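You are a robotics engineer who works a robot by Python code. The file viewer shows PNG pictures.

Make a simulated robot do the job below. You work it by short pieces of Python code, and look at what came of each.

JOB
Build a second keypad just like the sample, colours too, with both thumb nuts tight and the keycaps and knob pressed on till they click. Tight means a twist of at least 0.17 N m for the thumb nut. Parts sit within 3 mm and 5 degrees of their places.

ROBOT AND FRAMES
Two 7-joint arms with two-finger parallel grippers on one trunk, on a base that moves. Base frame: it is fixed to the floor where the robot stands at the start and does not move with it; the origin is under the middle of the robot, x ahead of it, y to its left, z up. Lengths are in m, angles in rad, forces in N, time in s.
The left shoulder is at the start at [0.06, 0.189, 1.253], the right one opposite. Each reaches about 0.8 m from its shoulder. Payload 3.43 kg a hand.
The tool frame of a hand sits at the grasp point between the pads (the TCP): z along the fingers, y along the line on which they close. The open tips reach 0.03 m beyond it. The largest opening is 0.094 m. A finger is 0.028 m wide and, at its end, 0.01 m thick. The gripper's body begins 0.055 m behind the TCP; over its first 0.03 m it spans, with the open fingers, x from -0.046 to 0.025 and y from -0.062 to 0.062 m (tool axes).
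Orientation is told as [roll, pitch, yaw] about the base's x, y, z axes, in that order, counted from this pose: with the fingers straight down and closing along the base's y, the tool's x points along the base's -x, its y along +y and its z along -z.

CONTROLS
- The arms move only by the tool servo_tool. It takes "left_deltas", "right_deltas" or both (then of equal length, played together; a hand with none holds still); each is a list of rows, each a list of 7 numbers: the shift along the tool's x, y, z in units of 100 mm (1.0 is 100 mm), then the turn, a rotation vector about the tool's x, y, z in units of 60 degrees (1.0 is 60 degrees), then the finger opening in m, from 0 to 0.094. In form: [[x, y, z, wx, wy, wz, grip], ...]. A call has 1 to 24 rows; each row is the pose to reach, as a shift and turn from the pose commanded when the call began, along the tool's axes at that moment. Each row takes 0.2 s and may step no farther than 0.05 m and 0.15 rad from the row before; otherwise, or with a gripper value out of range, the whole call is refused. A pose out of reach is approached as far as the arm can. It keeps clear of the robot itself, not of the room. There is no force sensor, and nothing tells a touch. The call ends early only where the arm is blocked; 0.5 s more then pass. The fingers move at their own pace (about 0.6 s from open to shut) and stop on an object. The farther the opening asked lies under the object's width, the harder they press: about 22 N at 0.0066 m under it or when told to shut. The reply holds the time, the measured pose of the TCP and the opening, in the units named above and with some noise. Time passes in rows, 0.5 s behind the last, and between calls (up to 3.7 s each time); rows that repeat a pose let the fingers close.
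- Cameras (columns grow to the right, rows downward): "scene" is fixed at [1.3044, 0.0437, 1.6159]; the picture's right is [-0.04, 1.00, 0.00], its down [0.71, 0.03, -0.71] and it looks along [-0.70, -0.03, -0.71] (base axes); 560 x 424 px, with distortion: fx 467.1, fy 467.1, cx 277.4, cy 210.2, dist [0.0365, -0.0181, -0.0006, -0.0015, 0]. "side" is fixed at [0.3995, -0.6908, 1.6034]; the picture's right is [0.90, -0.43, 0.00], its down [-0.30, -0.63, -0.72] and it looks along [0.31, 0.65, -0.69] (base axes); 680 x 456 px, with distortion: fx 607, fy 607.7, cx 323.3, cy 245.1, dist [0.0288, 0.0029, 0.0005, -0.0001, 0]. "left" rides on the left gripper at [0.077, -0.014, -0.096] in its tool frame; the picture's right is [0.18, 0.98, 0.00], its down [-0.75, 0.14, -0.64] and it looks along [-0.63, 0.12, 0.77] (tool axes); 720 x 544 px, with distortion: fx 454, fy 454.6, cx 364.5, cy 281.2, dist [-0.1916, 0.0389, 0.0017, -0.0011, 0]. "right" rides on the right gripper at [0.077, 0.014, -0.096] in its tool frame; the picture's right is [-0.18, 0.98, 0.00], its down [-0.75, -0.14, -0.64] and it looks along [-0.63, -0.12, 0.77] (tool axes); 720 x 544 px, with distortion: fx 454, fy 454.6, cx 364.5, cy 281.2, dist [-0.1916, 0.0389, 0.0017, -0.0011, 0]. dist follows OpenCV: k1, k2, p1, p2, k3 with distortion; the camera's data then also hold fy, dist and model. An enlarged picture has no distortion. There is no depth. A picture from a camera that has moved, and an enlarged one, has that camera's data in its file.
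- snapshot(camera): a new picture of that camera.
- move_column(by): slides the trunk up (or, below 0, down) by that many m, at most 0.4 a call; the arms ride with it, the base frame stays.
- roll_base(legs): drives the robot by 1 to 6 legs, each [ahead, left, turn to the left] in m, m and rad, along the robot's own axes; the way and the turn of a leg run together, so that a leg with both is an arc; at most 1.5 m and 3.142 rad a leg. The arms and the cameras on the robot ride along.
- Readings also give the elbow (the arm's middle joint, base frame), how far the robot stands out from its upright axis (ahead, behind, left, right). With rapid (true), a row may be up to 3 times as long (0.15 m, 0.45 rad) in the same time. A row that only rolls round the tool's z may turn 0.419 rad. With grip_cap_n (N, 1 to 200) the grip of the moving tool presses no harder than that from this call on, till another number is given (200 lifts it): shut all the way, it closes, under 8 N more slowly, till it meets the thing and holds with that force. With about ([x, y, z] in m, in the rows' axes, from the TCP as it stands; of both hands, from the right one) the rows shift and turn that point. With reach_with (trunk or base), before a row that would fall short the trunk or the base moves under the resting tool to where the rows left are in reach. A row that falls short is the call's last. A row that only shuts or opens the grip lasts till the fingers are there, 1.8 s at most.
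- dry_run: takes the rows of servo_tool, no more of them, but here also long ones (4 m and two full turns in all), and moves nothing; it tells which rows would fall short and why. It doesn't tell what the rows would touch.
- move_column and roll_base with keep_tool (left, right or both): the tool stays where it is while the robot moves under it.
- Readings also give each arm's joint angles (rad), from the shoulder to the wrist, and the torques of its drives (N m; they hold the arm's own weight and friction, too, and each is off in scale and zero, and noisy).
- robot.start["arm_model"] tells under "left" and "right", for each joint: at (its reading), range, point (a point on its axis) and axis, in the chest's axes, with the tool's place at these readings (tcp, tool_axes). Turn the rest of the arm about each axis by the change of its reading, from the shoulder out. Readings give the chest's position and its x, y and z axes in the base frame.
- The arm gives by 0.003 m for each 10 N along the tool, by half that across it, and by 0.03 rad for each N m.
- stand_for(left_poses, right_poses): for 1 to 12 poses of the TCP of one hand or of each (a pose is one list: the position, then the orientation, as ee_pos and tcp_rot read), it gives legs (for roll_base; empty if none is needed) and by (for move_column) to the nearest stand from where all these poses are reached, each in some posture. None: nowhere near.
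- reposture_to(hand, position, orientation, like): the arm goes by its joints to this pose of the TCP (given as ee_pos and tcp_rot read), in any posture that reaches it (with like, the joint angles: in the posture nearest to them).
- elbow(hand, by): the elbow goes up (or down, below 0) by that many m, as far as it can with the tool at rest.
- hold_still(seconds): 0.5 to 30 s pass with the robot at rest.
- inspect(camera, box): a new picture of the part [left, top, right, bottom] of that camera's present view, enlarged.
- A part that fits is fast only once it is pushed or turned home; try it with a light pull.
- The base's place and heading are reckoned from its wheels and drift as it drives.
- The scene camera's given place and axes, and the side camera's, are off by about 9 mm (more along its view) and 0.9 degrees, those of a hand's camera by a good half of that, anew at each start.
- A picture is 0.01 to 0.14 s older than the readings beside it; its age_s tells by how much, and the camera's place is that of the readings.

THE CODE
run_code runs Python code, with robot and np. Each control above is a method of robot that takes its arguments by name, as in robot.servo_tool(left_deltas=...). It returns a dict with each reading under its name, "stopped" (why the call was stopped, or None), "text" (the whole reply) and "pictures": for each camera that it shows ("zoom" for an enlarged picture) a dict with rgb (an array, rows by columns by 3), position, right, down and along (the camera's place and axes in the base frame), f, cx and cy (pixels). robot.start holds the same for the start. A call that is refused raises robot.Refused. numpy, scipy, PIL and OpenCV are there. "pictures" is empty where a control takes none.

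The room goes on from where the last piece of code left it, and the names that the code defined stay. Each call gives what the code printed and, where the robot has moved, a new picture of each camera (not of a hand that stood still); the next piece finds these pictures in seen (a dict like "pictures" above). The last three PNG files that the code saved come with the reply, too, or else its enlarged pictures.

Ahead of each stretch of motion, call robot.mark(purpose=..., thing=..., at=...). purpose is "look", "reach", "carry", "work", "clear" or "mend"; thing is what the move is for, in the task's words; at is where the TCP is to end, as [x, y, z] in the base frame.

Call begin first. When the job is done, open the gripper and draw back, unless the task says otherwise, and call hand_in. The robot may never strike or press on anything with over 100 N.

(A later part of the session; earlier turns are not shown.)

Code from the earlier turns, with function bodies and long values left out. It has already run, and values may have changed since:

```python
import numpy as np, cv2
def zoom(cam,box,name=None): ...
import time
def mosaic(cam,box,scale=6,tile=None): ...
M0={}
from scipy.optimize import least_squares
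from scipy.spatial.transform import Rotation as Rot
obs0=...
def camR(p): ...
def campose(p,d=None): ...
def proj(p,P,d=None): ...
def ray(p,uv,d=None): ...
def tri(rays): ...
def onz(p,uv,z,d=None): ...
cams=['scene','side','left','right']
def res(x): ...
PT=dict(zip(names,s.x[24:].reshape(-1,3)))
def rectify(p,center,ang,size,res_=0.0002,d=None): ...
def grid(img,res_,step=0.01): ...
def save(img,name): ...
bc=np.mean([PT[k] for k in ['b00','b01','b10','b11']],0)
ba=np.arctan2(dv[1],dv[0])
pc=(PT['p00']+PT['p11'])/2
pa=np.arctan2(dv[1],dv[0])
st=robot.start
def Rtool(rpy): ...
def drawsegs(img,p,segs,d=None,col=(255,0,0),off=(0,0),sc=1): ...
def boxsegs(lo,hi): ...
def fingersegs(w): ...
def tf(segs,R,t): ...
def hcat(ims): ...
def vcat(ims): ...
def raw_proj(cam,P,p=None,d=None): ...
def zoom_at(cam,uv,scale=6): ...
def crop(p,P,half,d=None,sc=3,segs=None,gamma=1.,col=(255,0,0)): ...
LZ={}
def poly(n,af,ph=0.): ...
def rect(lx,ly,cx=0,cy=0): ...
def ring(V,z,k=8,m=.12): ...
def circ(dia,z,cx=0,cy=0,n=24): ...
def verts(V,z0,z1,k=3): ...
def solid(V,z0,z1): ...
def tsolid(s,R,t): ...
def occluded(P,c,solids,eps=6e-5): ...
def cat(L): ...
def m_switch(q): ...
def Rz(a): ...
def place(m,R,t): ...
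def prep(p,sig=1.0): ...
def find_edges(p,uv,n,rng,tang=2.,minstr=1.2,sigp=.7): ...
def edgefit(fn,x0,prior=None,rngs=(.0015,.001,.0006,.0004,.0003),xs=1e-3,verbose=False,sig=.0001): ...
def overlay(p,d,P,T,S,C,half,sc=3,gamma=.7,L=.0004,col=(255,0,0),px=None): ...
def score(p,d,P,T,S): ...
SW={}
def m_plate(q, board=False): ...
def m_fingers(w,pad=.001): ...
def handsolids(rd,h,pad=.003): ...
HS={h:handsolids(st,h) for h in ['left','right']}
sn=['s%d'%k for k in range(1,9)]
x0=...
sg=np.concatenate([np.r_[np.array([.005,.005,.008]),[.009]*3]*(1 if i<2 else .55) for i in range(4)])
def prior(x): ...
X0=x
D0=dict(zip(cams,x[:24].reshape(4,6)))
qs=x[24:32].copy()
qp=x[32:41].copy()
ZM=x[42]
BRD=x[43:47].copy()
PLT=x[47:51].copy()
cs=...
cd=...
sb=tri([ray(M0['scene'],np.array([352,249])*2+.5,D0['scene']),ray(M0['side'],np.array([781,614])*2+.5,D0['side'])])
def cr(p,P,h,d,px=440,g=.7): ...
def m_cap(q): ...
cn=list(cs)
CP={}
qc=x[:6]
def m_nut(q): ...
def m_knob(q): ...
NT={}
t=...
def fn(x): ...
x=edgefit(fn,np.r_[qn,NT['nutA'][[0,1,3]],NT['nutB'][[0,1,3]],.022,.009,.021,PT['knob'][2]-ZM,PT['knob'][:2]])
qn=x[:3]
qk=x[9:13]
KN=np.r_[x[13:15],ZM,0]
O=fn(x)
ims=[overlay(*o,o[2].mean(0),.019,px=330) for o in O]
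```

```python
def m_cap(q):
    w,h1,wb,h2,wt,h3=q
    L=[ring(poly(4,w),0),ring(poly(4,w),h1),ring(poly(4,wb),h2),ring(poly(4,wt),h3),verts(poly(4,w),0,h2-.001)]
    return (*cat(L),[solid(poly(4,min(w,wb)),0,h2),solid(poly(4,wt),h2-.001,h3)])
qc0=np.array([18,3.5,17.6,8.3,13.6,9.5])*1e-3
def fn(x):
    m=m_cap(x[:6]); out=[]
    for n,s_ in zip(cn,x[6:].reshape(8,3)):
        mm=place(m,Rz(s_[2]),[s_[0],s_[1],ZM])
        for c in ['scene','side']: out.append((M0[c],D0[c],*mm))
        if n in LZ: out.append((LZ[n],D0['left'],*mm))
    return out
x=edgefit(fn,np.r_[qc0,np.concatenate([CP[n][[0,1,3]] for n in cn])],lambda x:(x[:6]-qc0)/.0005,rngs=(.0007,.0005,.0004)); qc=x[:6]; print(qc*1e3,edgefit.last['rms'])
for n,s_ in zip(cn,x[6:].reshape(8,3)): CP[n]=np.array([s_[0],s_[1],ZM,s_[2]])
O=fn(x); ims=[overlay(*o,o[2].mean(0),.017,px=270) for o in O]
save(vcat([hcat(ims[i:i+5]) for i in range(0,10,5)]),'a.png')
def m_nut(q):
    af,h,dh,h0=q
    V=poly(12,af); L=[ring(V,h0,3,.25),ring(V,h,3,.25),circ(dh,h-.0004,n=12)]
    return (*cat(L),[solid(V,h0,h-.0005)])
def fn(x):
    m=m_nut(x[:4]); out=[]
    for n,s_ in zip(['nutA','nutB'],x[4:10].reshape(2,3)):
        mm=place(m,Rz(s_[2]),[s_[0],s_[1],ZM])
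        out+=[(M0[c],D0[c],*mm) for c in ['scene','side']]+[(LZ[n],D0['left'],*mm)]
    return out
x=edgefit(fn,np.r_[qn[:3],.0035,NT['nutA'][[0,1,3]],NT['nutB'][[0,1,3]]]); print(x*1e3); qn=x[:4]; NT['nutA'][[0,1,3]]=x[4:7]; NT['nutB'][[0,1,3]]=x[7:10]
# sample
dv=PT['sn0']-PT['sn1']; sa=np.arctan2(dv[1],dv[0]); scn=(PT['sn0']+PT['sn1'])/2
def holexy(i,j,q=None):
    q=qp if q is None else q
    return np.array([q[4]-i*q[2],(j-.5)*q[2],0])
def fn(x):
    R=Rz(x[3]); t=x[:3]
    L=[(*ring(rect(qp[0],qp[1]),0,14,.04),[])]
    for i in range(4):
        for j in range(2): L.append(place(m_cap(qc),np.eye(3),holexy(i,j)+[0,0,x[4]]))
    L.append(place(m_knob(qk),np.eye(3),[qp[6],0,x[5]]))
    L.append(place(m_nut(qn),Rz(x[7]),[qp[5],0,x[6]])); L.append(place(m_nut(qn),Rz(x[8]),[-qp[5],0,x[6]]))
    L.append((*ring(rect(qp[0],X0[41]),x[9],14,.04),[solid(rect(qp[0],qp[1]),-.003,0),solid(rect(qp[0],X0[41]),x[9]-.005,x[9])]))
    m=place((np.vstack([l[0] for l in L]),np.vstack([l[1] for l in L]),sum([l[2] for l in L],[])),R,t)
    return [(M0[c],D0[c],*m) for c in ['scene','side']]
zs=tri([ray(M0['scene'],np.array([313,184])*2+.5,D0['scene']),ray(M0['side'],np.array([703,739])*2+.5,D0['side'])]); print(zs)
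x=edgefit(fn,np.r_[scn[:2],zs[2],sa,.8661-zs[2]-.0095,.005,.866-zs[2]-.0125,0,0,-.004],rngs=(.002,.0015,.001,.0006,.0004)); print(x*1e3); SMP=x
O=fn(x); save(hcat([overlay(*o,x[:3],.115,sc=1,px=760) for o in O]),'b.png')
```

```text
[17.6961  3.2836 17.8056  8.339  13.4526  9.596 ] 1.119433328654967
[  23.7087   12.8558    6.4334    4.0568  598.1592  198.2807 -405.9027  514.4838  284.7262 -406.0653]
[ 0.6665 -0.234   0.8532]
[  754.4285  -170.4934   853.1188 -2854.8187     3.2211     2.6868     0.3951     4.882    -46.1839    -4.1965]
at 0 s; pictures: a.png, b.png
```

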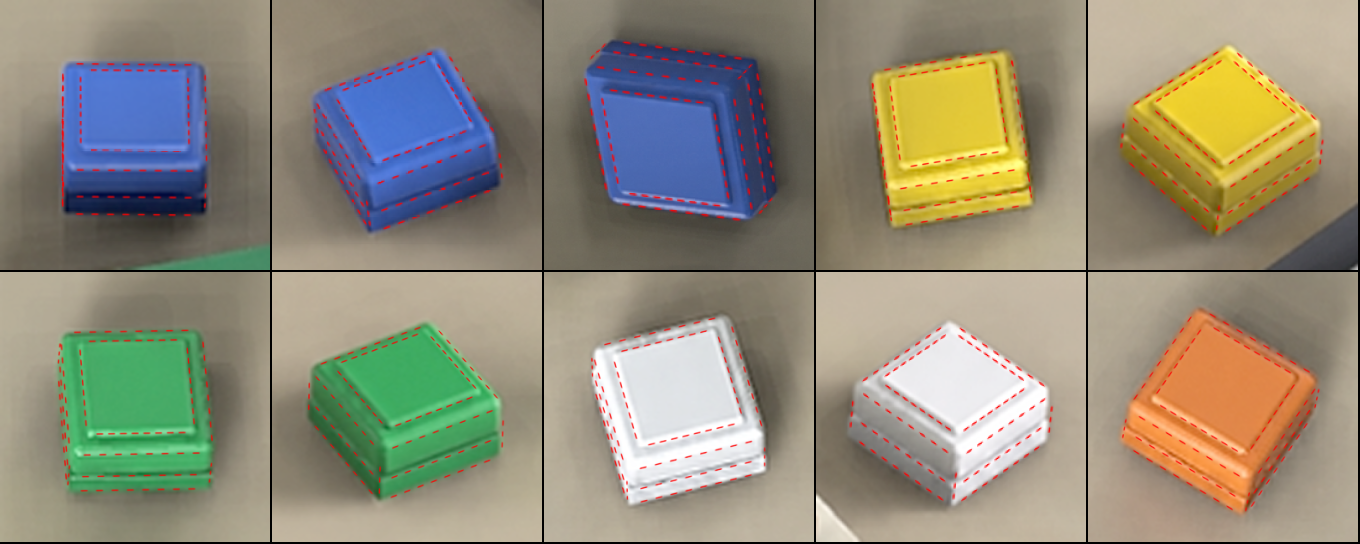

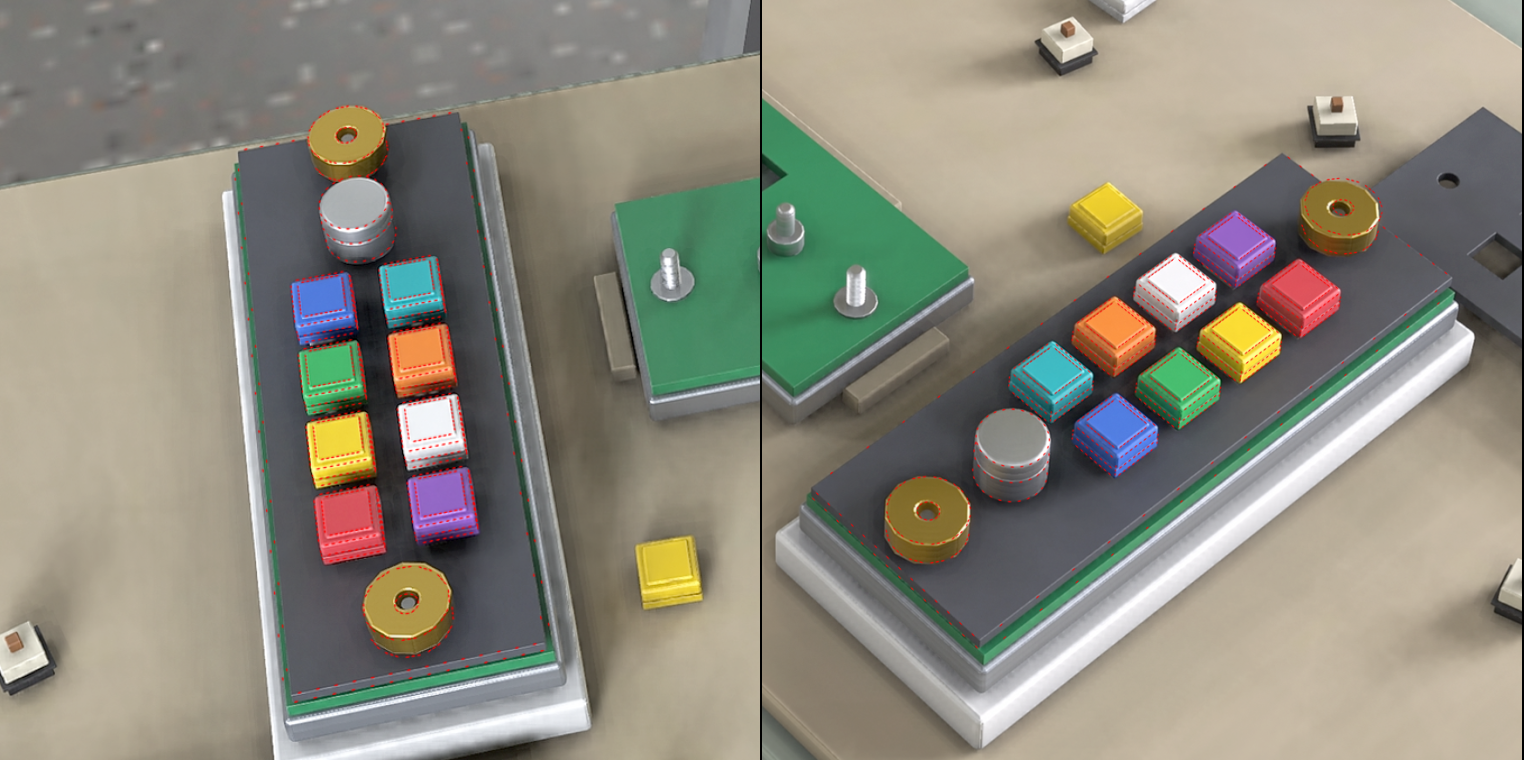

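```python
def rawray(cam,uv,p=None,d=None):
    p=p or robot.start['pictures'][cam]
    K=np.array([[p['f'],0,p['cx']],[0,p['fy'],p['cy']],[0,0,1]])
    xy=cv2.undistortPointsIter(np.array([[uv]],float),K,p['dist'],None,None,(3,50,1e-9))[0,0]
    R,c=campose(p,d); v=R@np.r_[xy,1]; return c,v/np.linalg.norm(v)
def rawz(cam,uv,z):
    c,v=rawray(cam,uv,d=D0[cam]); return c+v*(z-c[2])/v[2]
TH=BRD[3]+np.pi/2; U=np.array([np.cos(TH),np.sin(TH),0]); V=np.array([-np.sin(TH),np.cos(TH),0])
def uv_(P): return np.array([P[:3]@U,P[:3]@V,P[2]])
for nm,(a,b) in dict(stud0=((506,231),(631,527)),shaft=((552,221),(591,491)),stud1=((745,187),(434,360))).items():
    P=tri([ray(M0['scene'],np.array(a)*2+.5,D0['scene']),ray(M0['side'],np.array(b)*2+.5,D0['side'])]); print(nm,Rz(-BRD[3])@(P-BRD[:3])*1e3)
print('heading',np.degrees(TH),'board',uv_(BRD),'plate',uv_(PLT))
for n,p in {**SW,**CP,**NT,'knob':KN}.items(): print(n,(uv_(p)-uv_(BRD))[:2],round(np.degrees(p[3]-TH),1))
for nm,cam,uv,z in [('leg',"side",(185,400),0),('leg2','side',(226,371),0),('legR','right',(275,136),0),('legL','left',(100,40),0),('tableNL','side',(111,187),.806),('tableFL','side',(326,92),.806),('tableNR','scene',(53,261),.806),('shoe','side',(98,331),0),('shoe2','side',(135,320),0),('basefront','scene',(285,224),.2)]:
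    print(nm,rawz(cam,uv,z),uv_(rawz(cam,uv,z)))
A=[robot.snapshot(camera='left') for _ in range(4)]
print(A[0].keys()); print(A[0]['text'])
for a in A: print(a['pictures']['left']['position'],a['pictures']['left']['along'],a.get('left_ee_pos'))
Ms=mosaic('scene',[190,0,380,240],scale=3); save(Ms['rgb'],'a.png')
```

```text
stud0 [89.223  -0.1084 14.9768]
shaft [55.9     0.0089 16.7304]
stud1 [-87.3215   0.4586  15.1274]
heading 16.418974235490392 board [ 0.6436 -0.1941  0.8315] plate [ 0.8325 -0.4575  0.8246]
s1 [-0.0182 -0.3807] -24.5
s2 [ 0.081 -0.298] 18.2
s3 [ 0.1854 -0.1291] -40.7
s4 [ 0.1427 -0.0425] -10.9
s5 [0.1965 0.0265] -34.4
s6 [0.1116 0.2473] -68.9
s7 [0.207  0.3164] -48.8
s8 [0.0048 0.3605] -12.1
blue [-0.0704  0.0661] -14.4
yellow [ 0.0959 -0.1078] -2.7
green [0.1465 0.0558] -12.5
white [ 0.1791 -0.0346] 1.4
orange [0.2037 0.0996] -48.9
teal [0.2069 0.2331] -64.6
red [0.165  0.2837] -21.5
purple [0.2206 0.352 ] -16.0
nutA [-0.0138  0.2152] -39.7
nutB [-0.0697  0.3218] -39.7
knob [0.0237 0.3095] -16.4
leg [0.4592 0.3873 0.    ] [0.5499 0.2417 0.    ]
leg2 [0.6028 0.4331 0.    ] [0.7007 0.2451 0.    ]
legR [ 0.7011 -0.4459  0.    ] [ 0.5465 -0.6259  0.    ]
legL [ 0.7111 -0.4439  0.    ] [ 0.5567 -0.6269  0.    ]
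tableNL [0.4301 0.4049 0.806 ] [0.5271 0.2668 0.806 ]
tableFL [1.0033 0.5684 0.806 ] [1.123  0.2616 0.806 ]
tableNR [ 0.6942 -0.4827  0.806 ] [ 0.5294 -0.6592  0.806 ]
shoe [0.2733 0.7606 0.    ] [0.4771 0.6523 0.    ]
shoe2 [0.3929 0.7554 0.    ] [0.5904 0.6136 0.    ]
basefront [0.0016 0.0089 0.2   ] [0.004  0.0081 0.2   ]
dict_keys(['stopped', 'text', 'taken', 'pictures'])
taken
[0.4095 0.1889 1.1793] [ 0.6296  0.119  -0.7678] None
[0.4095 0.1889 1.1793] [ 0.6296  0.119  -0.7678] None
[0.4095 0.1889 1.1793] [ 0.6296  0.119  -0.7678] None
[0.4095 0.1889 1.1793] [ 0.6296  0.119  -0.7678] None
at 0 s; pictures: a.png
```

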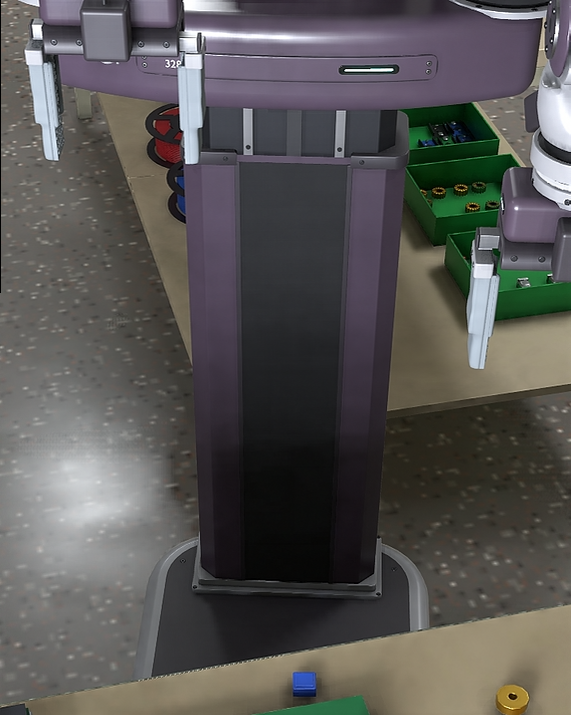

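```python
AM=robot.start['arm_model']
def fk(h,q):
    m=AM[h]; R=np.eye(3); t=np.zeros(3); pts=[]
    for i in range(7):
        p=np.array(m['point'][i]); a=np.array(m['axis'][i]); a=a/np.linalg.norm(a)
        pts.append(R@p+t)
        Ri=Rot.from_rotvec(a*(q[i]-m['at'][i])).as_matrix(); t=t+R@(p-Ri@p); R=R@Ri
    return R@np.array(m['tool_axes']).T,R@np.array(m['tcp'])+t,np.array(pts)
def ikm(h,P,yaw):
    rg=np.array(AM[h]['range']); mid=rg.mean(1); hw=(rg[:,1]-rg[:,0])/2; Rt=Rtool([0,0,yaw])
    def r(q):
        R,t,_=fk(h,q); return np.r_[(t-P)*1000,Rot.from_matrix(R@Rt.T).as_rotvec()*300,((q-mid)/hw)**4,q[4]*5]
    s=least_squares(r,np.array(AM[h]['at']),bounds=(rg[:,0],rg[:,1])); q=s.x
    return q,np.linalg.norm(s.fun[:3]),np.min(np.minimum(q-rg[:,0],rg[:,1]-q))
for u0 in (.31,.34):
    print('u0',u0)
    for h,n,p in [('right','plate',PLT),('right','board',BRD),('left','board',BRD),('right','s1',SW['s1']),('right','s4',SW['s4']),('right','white',CP['white']),('left','s5',SW['s5']),('left','purple',CP['purple']),('left','blue',CP['blue']),('left','nutB',NT['nutB'])]:
        o=[]
        for z in (.845,.93):
            w=uv_(p); q,e,mg=ikm(h,np.array([w[0]-u0,w[1]+.19,z-1.2521]),0); o.append('%s err %.1f margin %.2f'%(np.round(q,2),e,mg))
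        print(h,n,*o)
```

```text
u0 0.31
right plate [ 0.17  1.34  0.11  1.22 -0.    0.48 -0.17] err 0.0 margin 0.48 [ 0.17  1.11  0.09  1.41 -0.    0.54 -0.17] err 0.0 margin 0.42
right board [-0.59  1.16  0.17  1.86 -0.01 -0.04  0.61] err 0.0 margin 0.62 [-0.59  0.67  0.55  1.78  0.    0.14  0.59] err 0.0 margin 0.79
left board [-0.61  0.78  0.91  1.32  0.01  0.14  0.6 ] err 0.0 margin 0.75 [-0.61  0.67  0.56  1.75  0.01  0.16  0.6 ] err 0.0 margin 0.80
right s1 [ 0.65  1.14  0.2   1.87  0.02 -0.07 -0.67] err 0.0 margin 0.65 [ 0.65  0.61  0.66  1.74 -0.01  0.14 -0.64] err 0.0 margin 0.82
right s4 [-0.33  1.26  0.16  1.36  0.    0.36  0.33] err 0.0 margin 0.60 [-0.33  1.03  0.13  1.54  0.    0.44  0.33] err 0.0 margin 0.52
right white [-0.32  1.36  0.09  1.18  0.    0.51  0.32] err 0.0 margin 0.45 [-0.32  1.13  0.08  1.37  0.    0.57  0.32] err 0.0 margin 0.39
left s5 [-0.34  1.44  0.05  1.05  0.    0.6   0.34] err 0.0 margin 0.36 [-0.34  1.2   0.04  1.25  0.    0.65  0.34] err 0.0 margin 0.31
left purple [ 0.31  1.53 -0.    0.91 -0.    0.71 -0.31] err 0.0 margin 0.25 [ 0.31  1.27  0.    1.13 -0.    0.74 -0.31] err 0.0 margin 0.22
left blue [-0.55  0.78  0.86  1.73 -0.   -0.22  0.56] err 0.0 margin 0.80 [-0.55  0.46  0.82  1.96 -0.01 -0.1   0.56] err 0.0 margin 0.61
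left nutB [ 0.56  0.76  0.88  1.71  0.   -0.21 -0.56] err 0.0 margin 0.78 [ 0.56  0.45  0.84  1.94  0.01 -0.08 -0.57] err 0.0 margin 0.63
u0 0.34
right plate [ 0.18  1.26  0.16  1.36 -0.    0.36 -0.18] err 0.0 margin 0.60 [ 0.18  1.03  0.13  1.54 -0.    0.44 -0.18] err 0.0 margin 0.52
right board [-0.65  1.02  0.41  1.8  -0.01 -0.09  0.65] err 0.0 margin 0.77 [-0.65  0.56  0.72  1.77  0.01  0.1   0.64] err 0.0 margin 0.80
left board [-0.67  1.08  0.3   1.85 -0.01 -0.09  0.68] err 0.0 margin 0.72 [-0.67  0.55  0.74  1.73  0.01  0.12  0.66] err 0.0 margin 0.83
right s1 [ 0.71  1.02  0.42  1.82  0.01 -0.12 -0.72] err 0.0 margin 0.75 [ 0.71  0.49  0.82  1.73 -0.01  0.1  -0.7 ] err 0.0 margin 0.81
right s4 [-0.35  1.2   0.21  1.48  0.    0.26  0.35] err 0.0 margin 0.66 [-0.35  0.97  0.17  1.66  0.    0.35  0.35] err 0.0 margin 0.61
right white [-0.34  1.28  0.14  1.32  0.    0.4   0.34] err 0.0 margin 0.56 [-0.34  1.05  0.12  1.5   0.    0.47  0.34] err 0.0 margin 0.49
left s5 [-0.36  1.34  0.11  1.21  0.    0.48  0.36] err 0.0 margin 0.48 [-0.36  1.11  0.09  1.4   0.    0.54  0.36] err 0.0 margin 0.42
left purple [ 0.33  1.41  0.07  1.1  -0.    0.57 -0.33] err 0.0 margin 0.39 [ 0.33  1.17  0.05  1.3  -0.    0.62 -0.33] err 0.0 margin 0.34
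left blue [-0.63  0.74  0.93  1.76 -0.   -0.3   0.63] err 0.0 margin 0.73 [-0.63  0.39  0.92  1.99 -0.01 -0.15  0.63] err 0.0 margin 0.58
left nutB [ 0.63  0.74  0.93  1.75  0.   -0.29 -0.64] err 0.0 margin 0.72 [ 0.63  0.39  0.92  1.98  0.   -0.14 -0.64] err 0.0 margin 0.59
at 0 s; pictures: none, as the robot has not moved
```

```python
tgt=.32*U-.19*V; d=tgt[:2]-np.array(st['robot x, y, heading'][:2]); th=TH
Vm=np.array([[np.sin(th),-(1-np.cos(th))],[1-np.cos(th),np.sin(th)]])/th
al=np.linalg.solve(Vm,d); print(tgt,al)
robot.mark(purpose='reach',thing='the keypad parts on the table',at=list(map(float,tgt+Rz(th)@np.array(st['right_ee_pos']))))
rd=robot.roll_base(legs=[[float(al[0]),float(al[1]),float(th)]])
print(rd['text'])
```

```text
[ 0.3607 -0.0918  0.    ] [ 0.3456 -0.1403]
time_s: 3.0
left_ee_pos: [0.7643, 0.2312, 1.0825]
left_tcp_rot: [-0.001, 0.002, 0.273]
left_width: 0.094
left_joint angles: [0.033, 0.527, 0.311, 1.595, 0.0, 0.71, -0.033]
left_joint torques: [0.8, -13.32, -8.0, -4.59, 0.18, -0.13, -0.09]
left_elbow: [0.5692, 0.1713, 1.4714]
right_ee_pos: [0.7015, -0.1166, 1.1492]
right_tcp_rot: [-0.001, 0.001, 0.27]
right_width: 0.0939
right_joint angles: [-0.269, 0.045, 0.272, 2.185, 0.0, 0.641, 0.269]
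right_joint torques: [0.44, -6.73, -6.57, -4.01, 0.03, 0.0, -0.07]
right_elbow: [0.5378, -0.2151, 1.5533]
trunk travel left (down, up): [-0.825, 0.165]
robot x, y, heading: [0.3531, -0.0962, 0.272]
stands out: [0.531, 0.249, 0.265, 0.269]
chest position: [0.3537, -0.0941, 1.2529]
chest axes: [[0.963, 0.2694, -0.0011], [-0.2694, 0.963, -0.0002], [0.001, 0.0005, 1.0]]
at 3 s; pictures: scene, right, left, side
```

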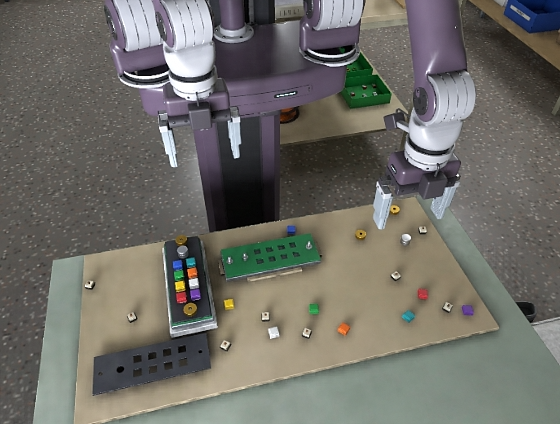

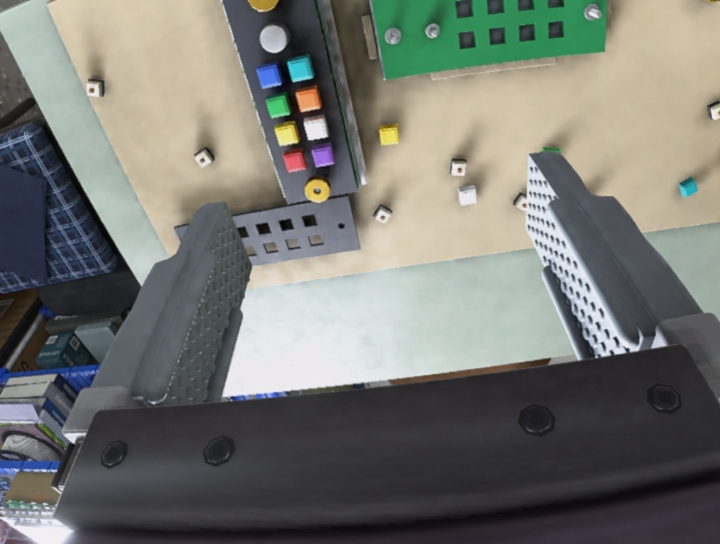

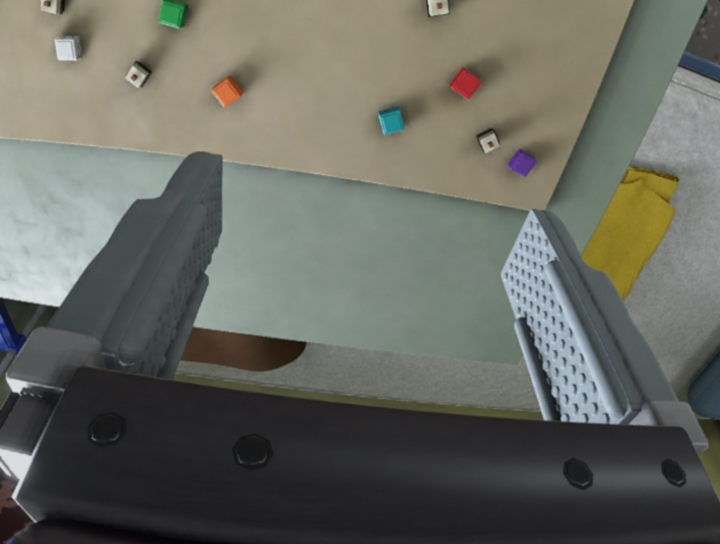

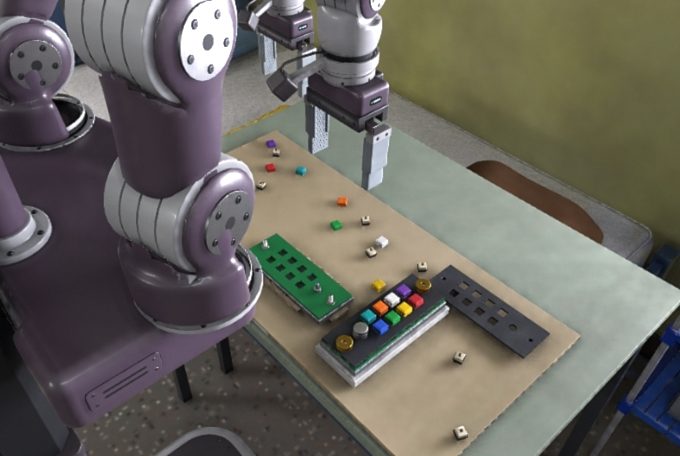

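```python
rd1=rd
for h in ['left','right']:
    for r_,p in [(st,st['pictures'][h]),(rd1,seen[h])]:
        R=Rtool(r_[h+'_tcp_rot']); print(h,R.T@(p['position']-np.array(r_[h+'_ee_pos']))*1e3,Rot.from_matrix(R.T@camR(p)).as_rotvec())
S1={h:seen[h] for h in ['left','right']}
M1={}
M1['right']=mosaic('right',[60,0,720,270],scale=4); M1['left']=mosaic('left',[20,0,560,200],scale=4)
for h in M1: print(M1[h]['position'],S1[h]['position'])
print(rd1['left_tcp_rot'],type(rd1['left_tcp_rot']))
```

```text
left [ 75.3107 -13.9248 -96.7247] [-0.5804 -0.4805  1.3269]
left [ 75.9008 -14.2062 -96.2342] [-0.5808 -0.481   1.3245]
right [ 74.7039  13.7305 -94.9646] [-0.5073 -0.6073  1.6762]
right [ 75.896   15.0723 -95.5393] [-0.5051 -0.6085  1.6728]
[ 0.6244 -0.1222  1.2448] [ 0.6244 -0.1222  1.2448]
[0.6952 0.1972 1.1789] [0.6952 0.1972 1.1789]
[-0.001, 0.002, 0.273] <class 'list'>
at 3 s; pictures: 135_zoom.png, 136_zoom.png, 137_zoom.png
```

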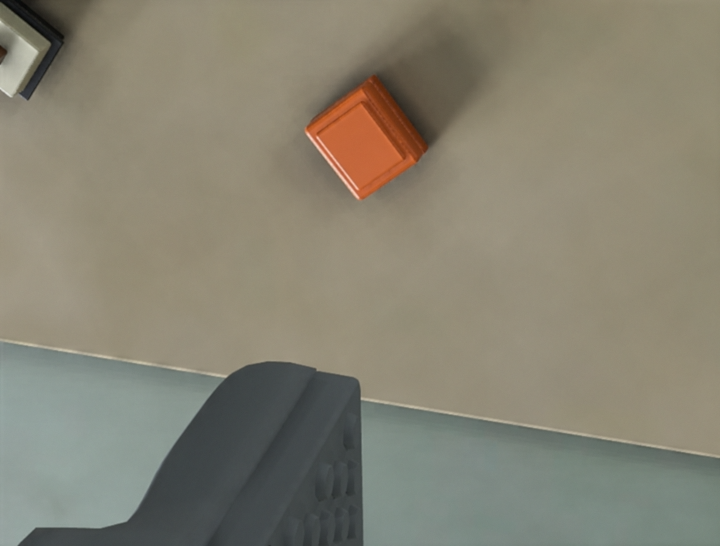

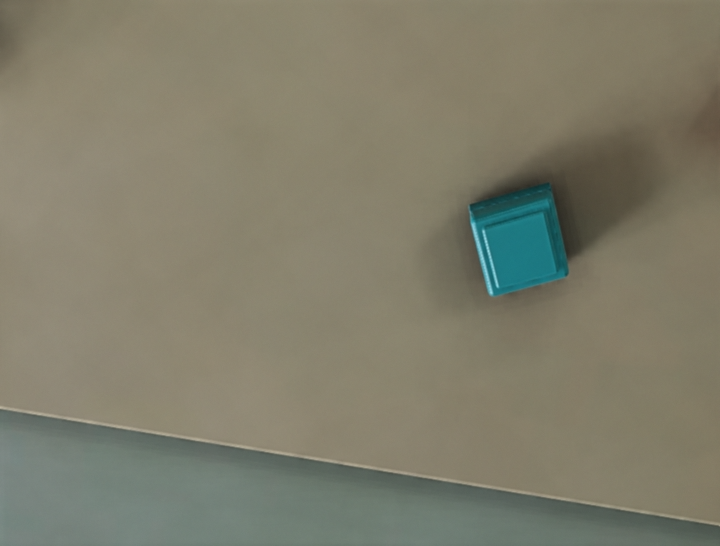

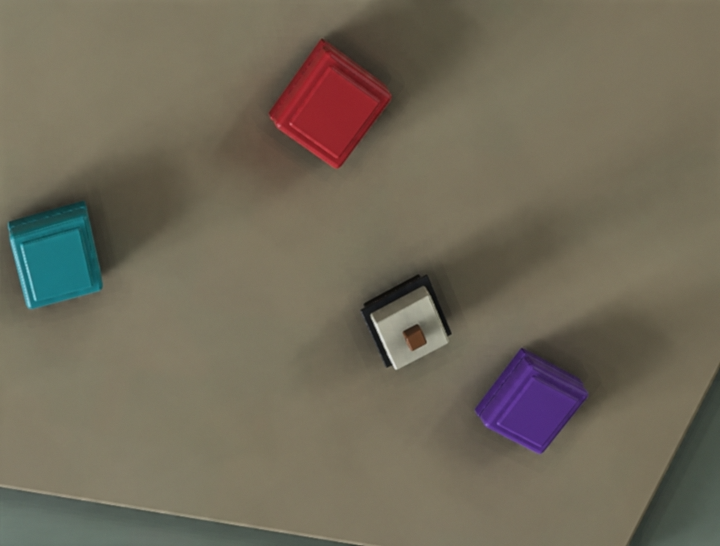

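```python
qb=qp.copy(); qb[1]=X0[41]
def m_sample():
    x=SMP; L=[(*ring(rect(qp[0],qp[1]),0,14,.04),[])]
    for i in range(4):
        for j in range(2): L.append(place(m_cap(qc),np.eye(3),holexy(i,j)+[0,0,x[4]]))
    L.append(place(m_nut(qn),Rz(x[7]),[qp[5],0,x[6]])); L.append(place(m_nut(qn),Rz(x[8]),[-qp[5],0,x[6]]))
    return (np.vstack([l[0] for l in L]),np.vstack([l[1] for l in L]),sum([l[2] for l in L],[])+[solid(poly(24,.022),0,.0185),solid(rect(.21,.08),-.04,-.001)])
MOD={**{n:m_switch(qs) for n in sn},**{n:m_cap(qc) for n in cn},'nutA':m_nut(qn),'nutB':m_nut(qn),'knob':m_knob(qk),'board':m_plate(qb,True),'plate':m_plate(qp),'sample':m_sample()}
MAP={**SW,**CP,**NT,'knob':KN,'board':BRD,'plate':PLT,'sample':SMP[:4].copy()}
def obj(n): return place(MOD[n],Rz(MAP[n][3]),MAP[n][:3])
def merge(L): return np.vstack([l[0] for l in L]),np.vstack([l[1] for l in L]),sum([list(l[2]) for l in L],[])
def inview(p,P,d,mg=10):
    R,c=campose(p,d); uv=proj(p,P,d); H,W=p['rgb'].shape[:2]
    ok=((P-c)@R[:,2]>.03)&(uv[:,0]>mg)&(uv[:,0]<W-mg)&(uv[:,1]>mg)&(uv[:,1]<H-mg)
    ii=np.clip(uv.astype(int),0,[W-1,H-1]); return ok&(p['rgb'][ii[:,1],ii[:,0]].sum(1)>0)
def full_overlay(p,d,P,T,S,sc=.5,gamma=.8):
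    R,c=campose(p,d); vis=~occluded(P,c,S)&inview(p,P,d)
    im=cv2.resize(p['rgb'],None,fx=sc,fy=sc,interpolation=cv2.INTER_AREA); im=(255*(im/255.)**gamma).astype(np.uint8)
    drawsegs(im,p,[(a-t*.0005,a+t*.0005) for a,t in zip(P[vis],T[vis])],d,sc=sc); return im
ALL=merge([obj(n) for n in MAP])
save(vcat([full_overlay(M1[h],D0[h],ALL[0],ALL[1],ALL[2]+handsolids(rd1,h),sc=.45) for h in ['right','left']]),'a.png')
```

```text
at 3 s; pictures: a.png
```

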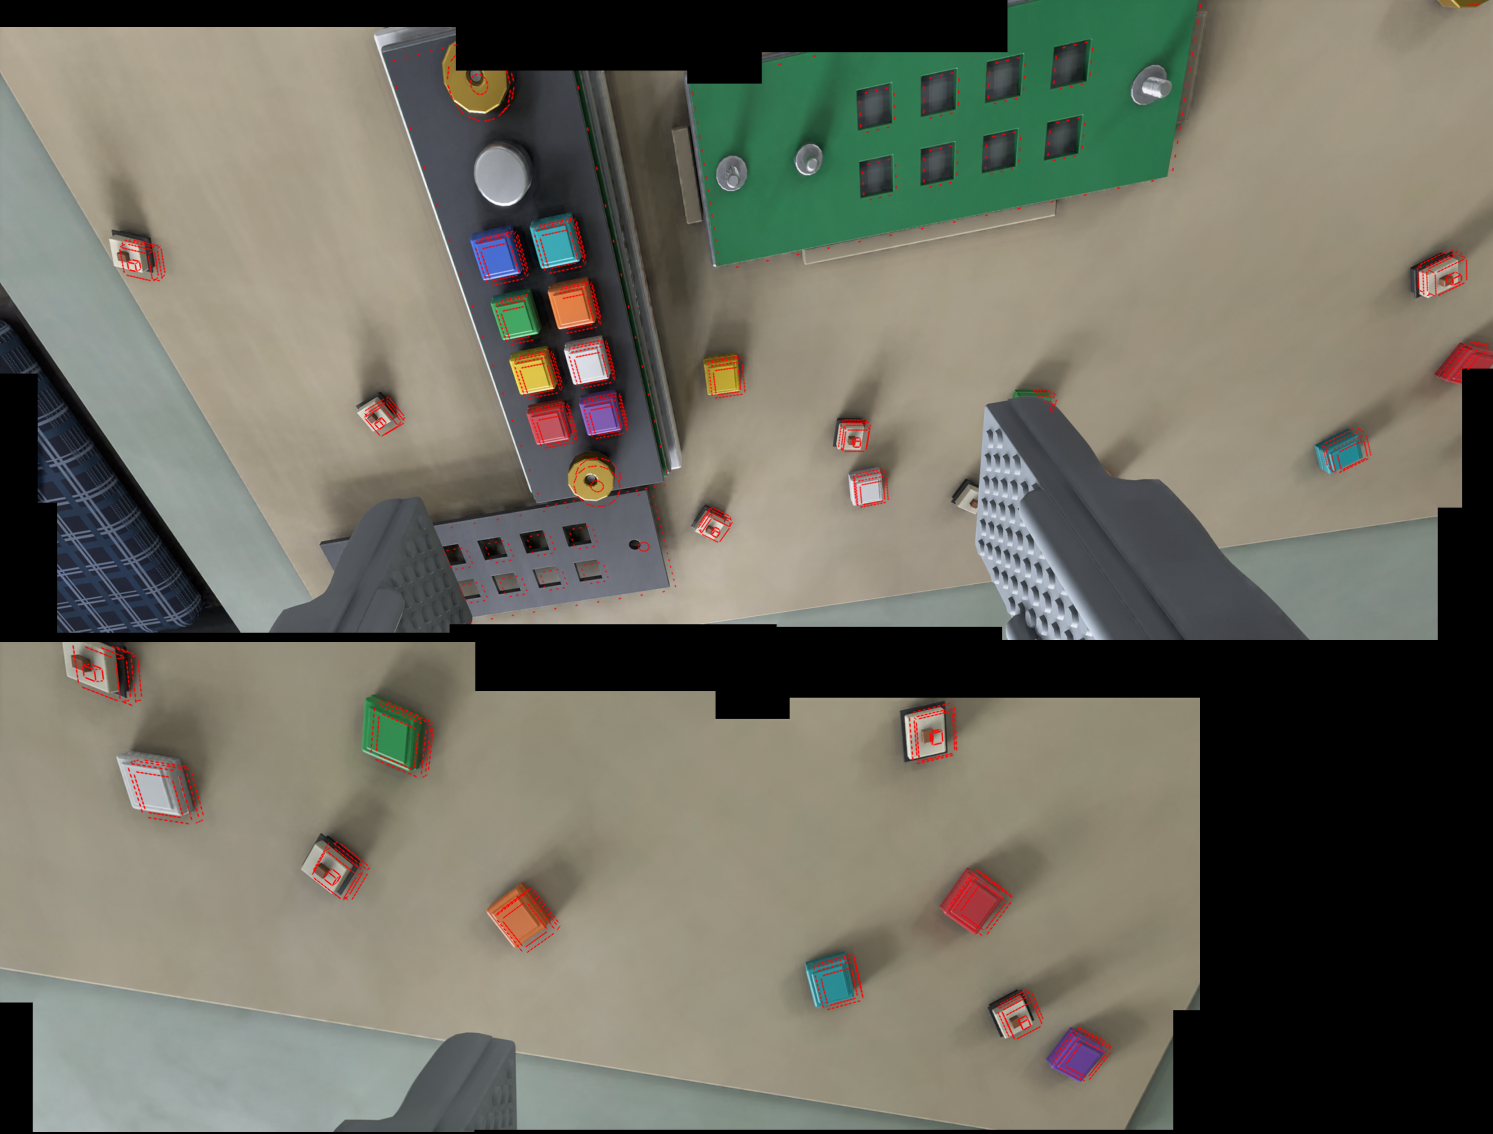

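```python
def coarse(p,d,P,T,S,rng=.006,step=.0003):
    R,c=campose(p,d); vis=~occluded(P,c,S)&inview(p,P,d)
    if vis.sum()<12: return None
    P=P[vis];T=T[vis]; ppm=p['f']/np.median((P-c)@R[:,2])
    uv=proj(p,P,d); t=proj(p,P+T*1e-4,d)-uv; t/=np.linalg.norm(t,axis=1,keepdims=True)+1e-12; n=np.c_[-t[:,1],t[:,0]]
    g=prep(p); k=max(1.5,.0004*ppm); s=np.arange(-rng,rng+1e-9,step)*ppm
    SH=np.stack(np.meshgrid(s,s),-1).reshape(-1,1,2)
    a=(uv+k*n+SH).astype(np.float32); b=(uv-k*n+SH).astype(np.float32)
    sc=np.sqrt(np.linalg.norm(cv2.remap(g,a[...,0],a[...,1],1,borderMode=1)-cv2.remap(g,b[...,0],b[...,1],1,borderMode=1),axis=2)).mean(1)
    i=sc.argmax(); return P.mean(0),proj(p,P.mean(0),d)[0]+SH[i,0],sc[i],vis.mean(),ppm
def pnp(p,d0,objs,occ,sp=(.003,.01),crs=.006,rngs=(.0008,.0005,.0004,.0003)):
    ms=[obj(n) if isinstance(n,str) else n for n in objs]; S=sum([list(m[2]) for m in ms],[])+list(occ); d0=np.array(d0,float)
    sg_=np.array([sp[0]]*3+[sp[1]]*3); d=d0.copy()
    if crs:
        C=[coarse(p,d0,m[0],m[1],S,crs) for m in ms]; C=[c for c in C if c is not None and c[3]>.25]
        if C:
            d=least_squares(lambda d:np.r_[np.concatenate([(proj(p,c[0],d)[0]-c[1])/(c[4]*.0004) for c in C]),(d-d0)/sg_],d0,x_scale=1e-3,loss='soft_l1').x
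    P,T,_=merge(ms); R,c=campose(p,d); v=inview(p,P,d)&~occluded(P,c,S); P=P[v];T=T[v]
    d=edgefit(lambda d:[(p,d,P,T,[])],d,lambda d:(d-d0)/sg_,rngs=rngs)
    J=edgefit.last['J']; return d,J.T@J,(P,T)
D1={}
for h in ['right','left']:
    D1[h],I,(P,T)=pnp(M1[h],D0[h],[n for n in MAP if n!='knob'],handsolids(rd1,h)); print(h,D1[h],D0[h],edgefit.last['rms'],edgefit.last['n'])
    Ra,ca=campose(M1[h],D1[h]); Rb,cb=campose(M1[h],D0[h]); print(' map-odo',ca-cb,Rot.from_matrix(Ra@Rb.T).as_rotvec())
save(vcat([full_overlay(M1[h],D1[h],ALL[0],ALL[1],ALL[2]+handsolids(rd1,h),sc=.45) for h in ['right','left']]),'a.png')
```

```text
right [-0.0005  0.0013 -0.0007 -0.0071  0.0107 -0.0066] [ 0.0005  0.0008 -0.0022 -0.0055  0.001  -0.003 ] 1.256674620611969 [1999]
 map-odo [ 0.0014 -0.0009 -0.0009] [ 0.0052 -0.0011  0.009 ]
left [ 0.0007 -0.0015  0.004  -0.0089  0.004  -0.0028] [-0.0022 -0.0022  0.0043 -0.0072 -0.0005  0.0025] 1.3082591039640221 [987]
 map-odo [-0.001   0.0027  0.0006] [ 0.0008 -0.0016  0.0069]
at 3 s; pictures: a.png
```

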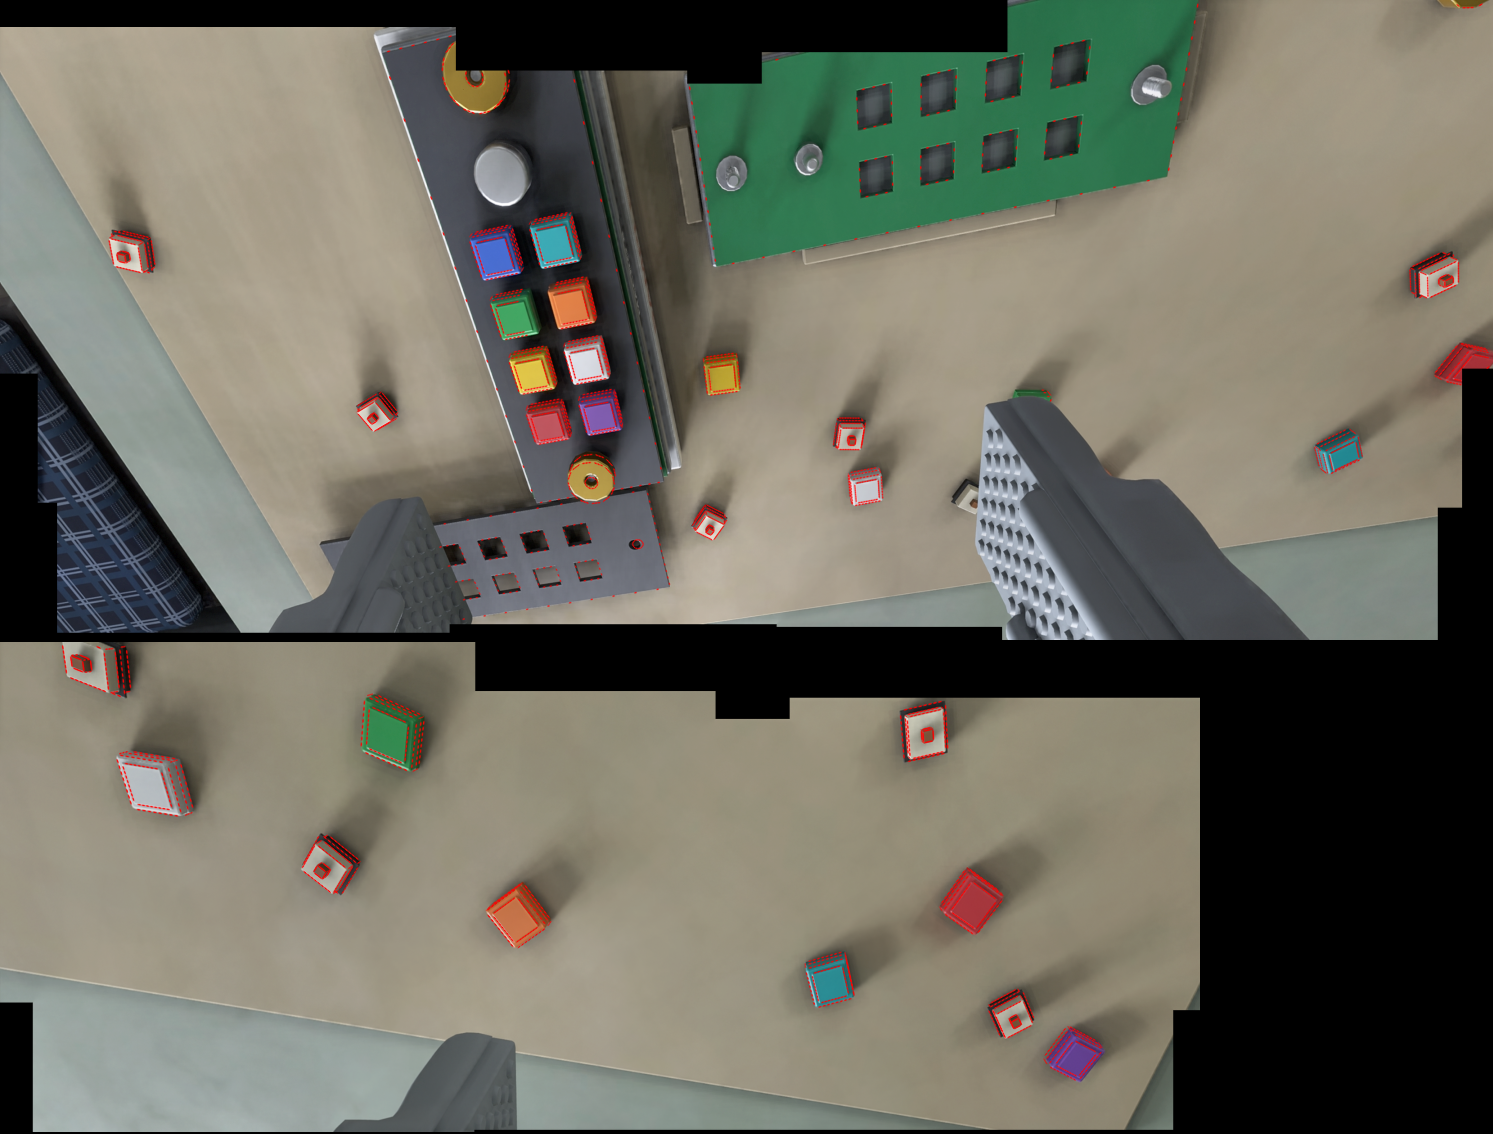

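```python
FG={}
FG['right']=[dict(w=.094,p=mosaic('right',[140,185,270,330])),dict(w=.094,p=mosaic('right',[510,135,640,290]))]
FG['left']=[dict(w=.094,p=mosaic('left',[120,135,245,290])),dict(w=.094,p=mosaic('left',[485,190,615,335]))]
ims=[]
for h in ['right','left']:
    R=Rtool(rd1[h+'_tcp_rot']); t=np.array(rd1[h+'_ee_pos']); row=[]
    for f in FG[h]:
        im=(255*(f['p']['rgb']/255.)**.75).astype(np.uint8); drawsegs(im,f['p'],tf(fingersegs(.094),R,t),D0[h]); row.append(cv2.resize(im,None,fx=.75,fy=.75,interpolation=cv2.INTER_AREA))
    save(hcat(row),h+'.png')
```

```text
at 3 s; pictures: right.png, left.png
```

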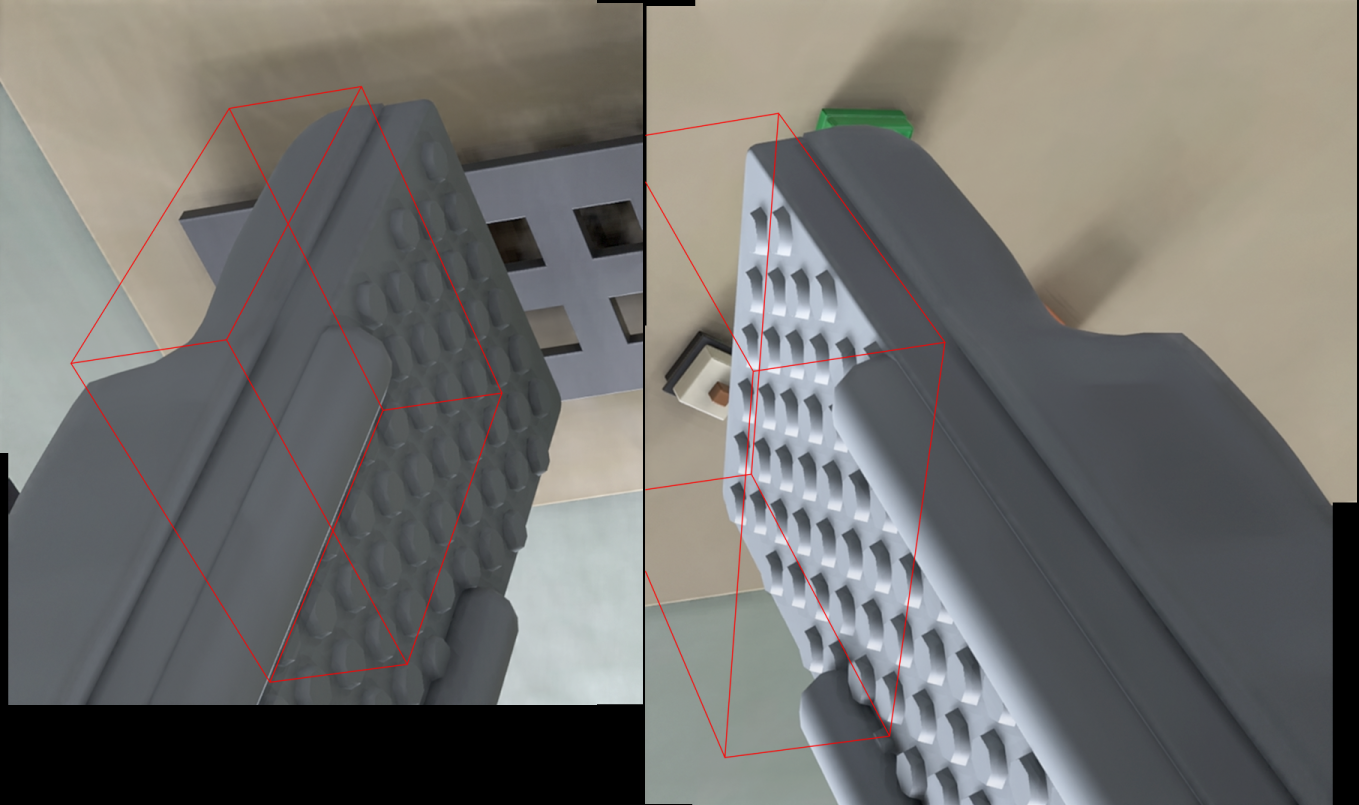

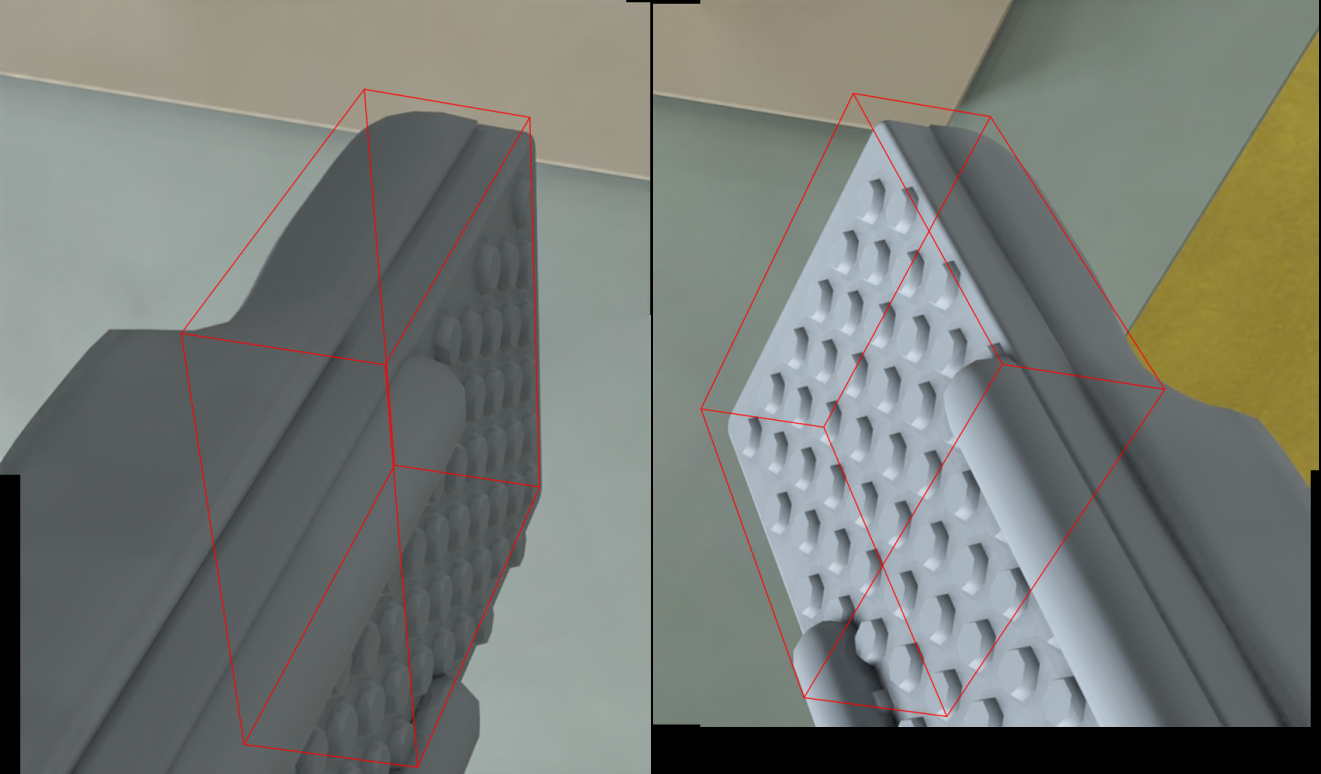

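```python
def T4(R,t): M=np.eye(4); M[:3,:3]=R; M[:3,3]=t; return M
def v2T(v): return T4(Rot.from_rotvec(v[3:]).as_matrix(),v[:3])
def T2v(M): return np.r_[M[:3,3],Rot.from_matrix(M[:3,:3]).as_rotvec()]
inv=np.linalg.inv
def Tcam(p,d=None): return T4(*campose(p,d))
def Tee(r_,h): return T4(Rtool(r_[h+'_tcp_rot']),np.array(r_[h+'_ee_pos']))
def meanT(L):
    M0_=L[0]; return M0_@v2T(np.mean([T2v(inv(M0_)@M) for M in L],0))
NOMS={h:[inv(Tee(st,h))@Tcam(st['pictures'][h]),inv(Tee(rd1,h))@Tcam(S1[h])] for h in ['left','right']}
def atpose(p,M):
    """the picture p with its camera put at pose M"""
    q={k:v for k,v in p.items()}; prep(p); q['_g']=p['_g']; q.update(position=M[:3,3],right=M[:3,0],down=M[:3,1],along=M[:3,2]); return q
fp={'right':[[(433,98),(562,402)],[(103,145),(76,490)]],'left':[[(536,133),(540,497)],[(228,118),(73,427)]]}
def res(x):
    r=[]
    for i,h in enumerate(['left','right']):
        X=meanT(NOMS[h])@v2T(x[6*i:6*i+6])
        for f,s_,pts in zip(FG[h],(-1,1),fp[h]):
            P=np.array([[x[12],s_*(.047+x[13]),.03],[-x[12],s_*(.047+x[13]),.03]])
            r+=list(((proj(atpose(f['p'],X),P)-np.array(pts)/.75)/3).ravel())
        r+=list(x[6*i:6*i+3]/.004)+list((x[6*i+3:6*i+6]-D0[h][3:])/.004)
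    return np.r_[r,(x[13]-.0007)/.0003]
s=least_squares(res,np.r_[np.zeros(12),.013,.0007],x_scale=1e-3); print(s.x,np.sqrt(np.mean(s.fun**2)))
XC={h:meanT(NOMS[h])@v2T(s.x[6*i:6*i+6]) for i,h in enumerate(['left','right'])}
for h in XC:
    Wt=Tcam(M1[h],D1[h])@inv(XC[h]); O=Tcam(M1[h])@inv(meanT(NOMS[h]))
    print(h,'cam in tool',XC[h][:3,3],' tool in map',Wt[:3,3],'odo',O[:3,3],'diff',Wt[:3,3]-O[:3,3],Rot.from_matrix(Wt[:3,:3]@O[:3,:3].T).as_rotvec())
```

```text
[-0.0037 -0.0033  0.0048 -0.0044  0.0017 -0.0019 -0.0059 -0.0005 -0.0004 -0.0069  0.0035 -0.0027  0.0137  0.0008] 0.7987507146153631
left cam in tool [ 0.0744 -0.0176 -0.0906]  tool in map [0.7632 0.2357 1.0844] odo [0.7641 0.231  1.0823] diff [-0.0009  0.0047  0.0021] [ 0.0031 -0.0035  0.0021]
right cam in tool [ 0.077   0.0088 -0.0952]  tool in map [ 0.7014 -0.1099  1.1509] odo [ 0.7008 -0.1162  1.1495] diff [0.0006 0.0063 0.0014] [0.003  0.0001 0.0076]
at 3 s; pictures: none, as the robot has not moved
```

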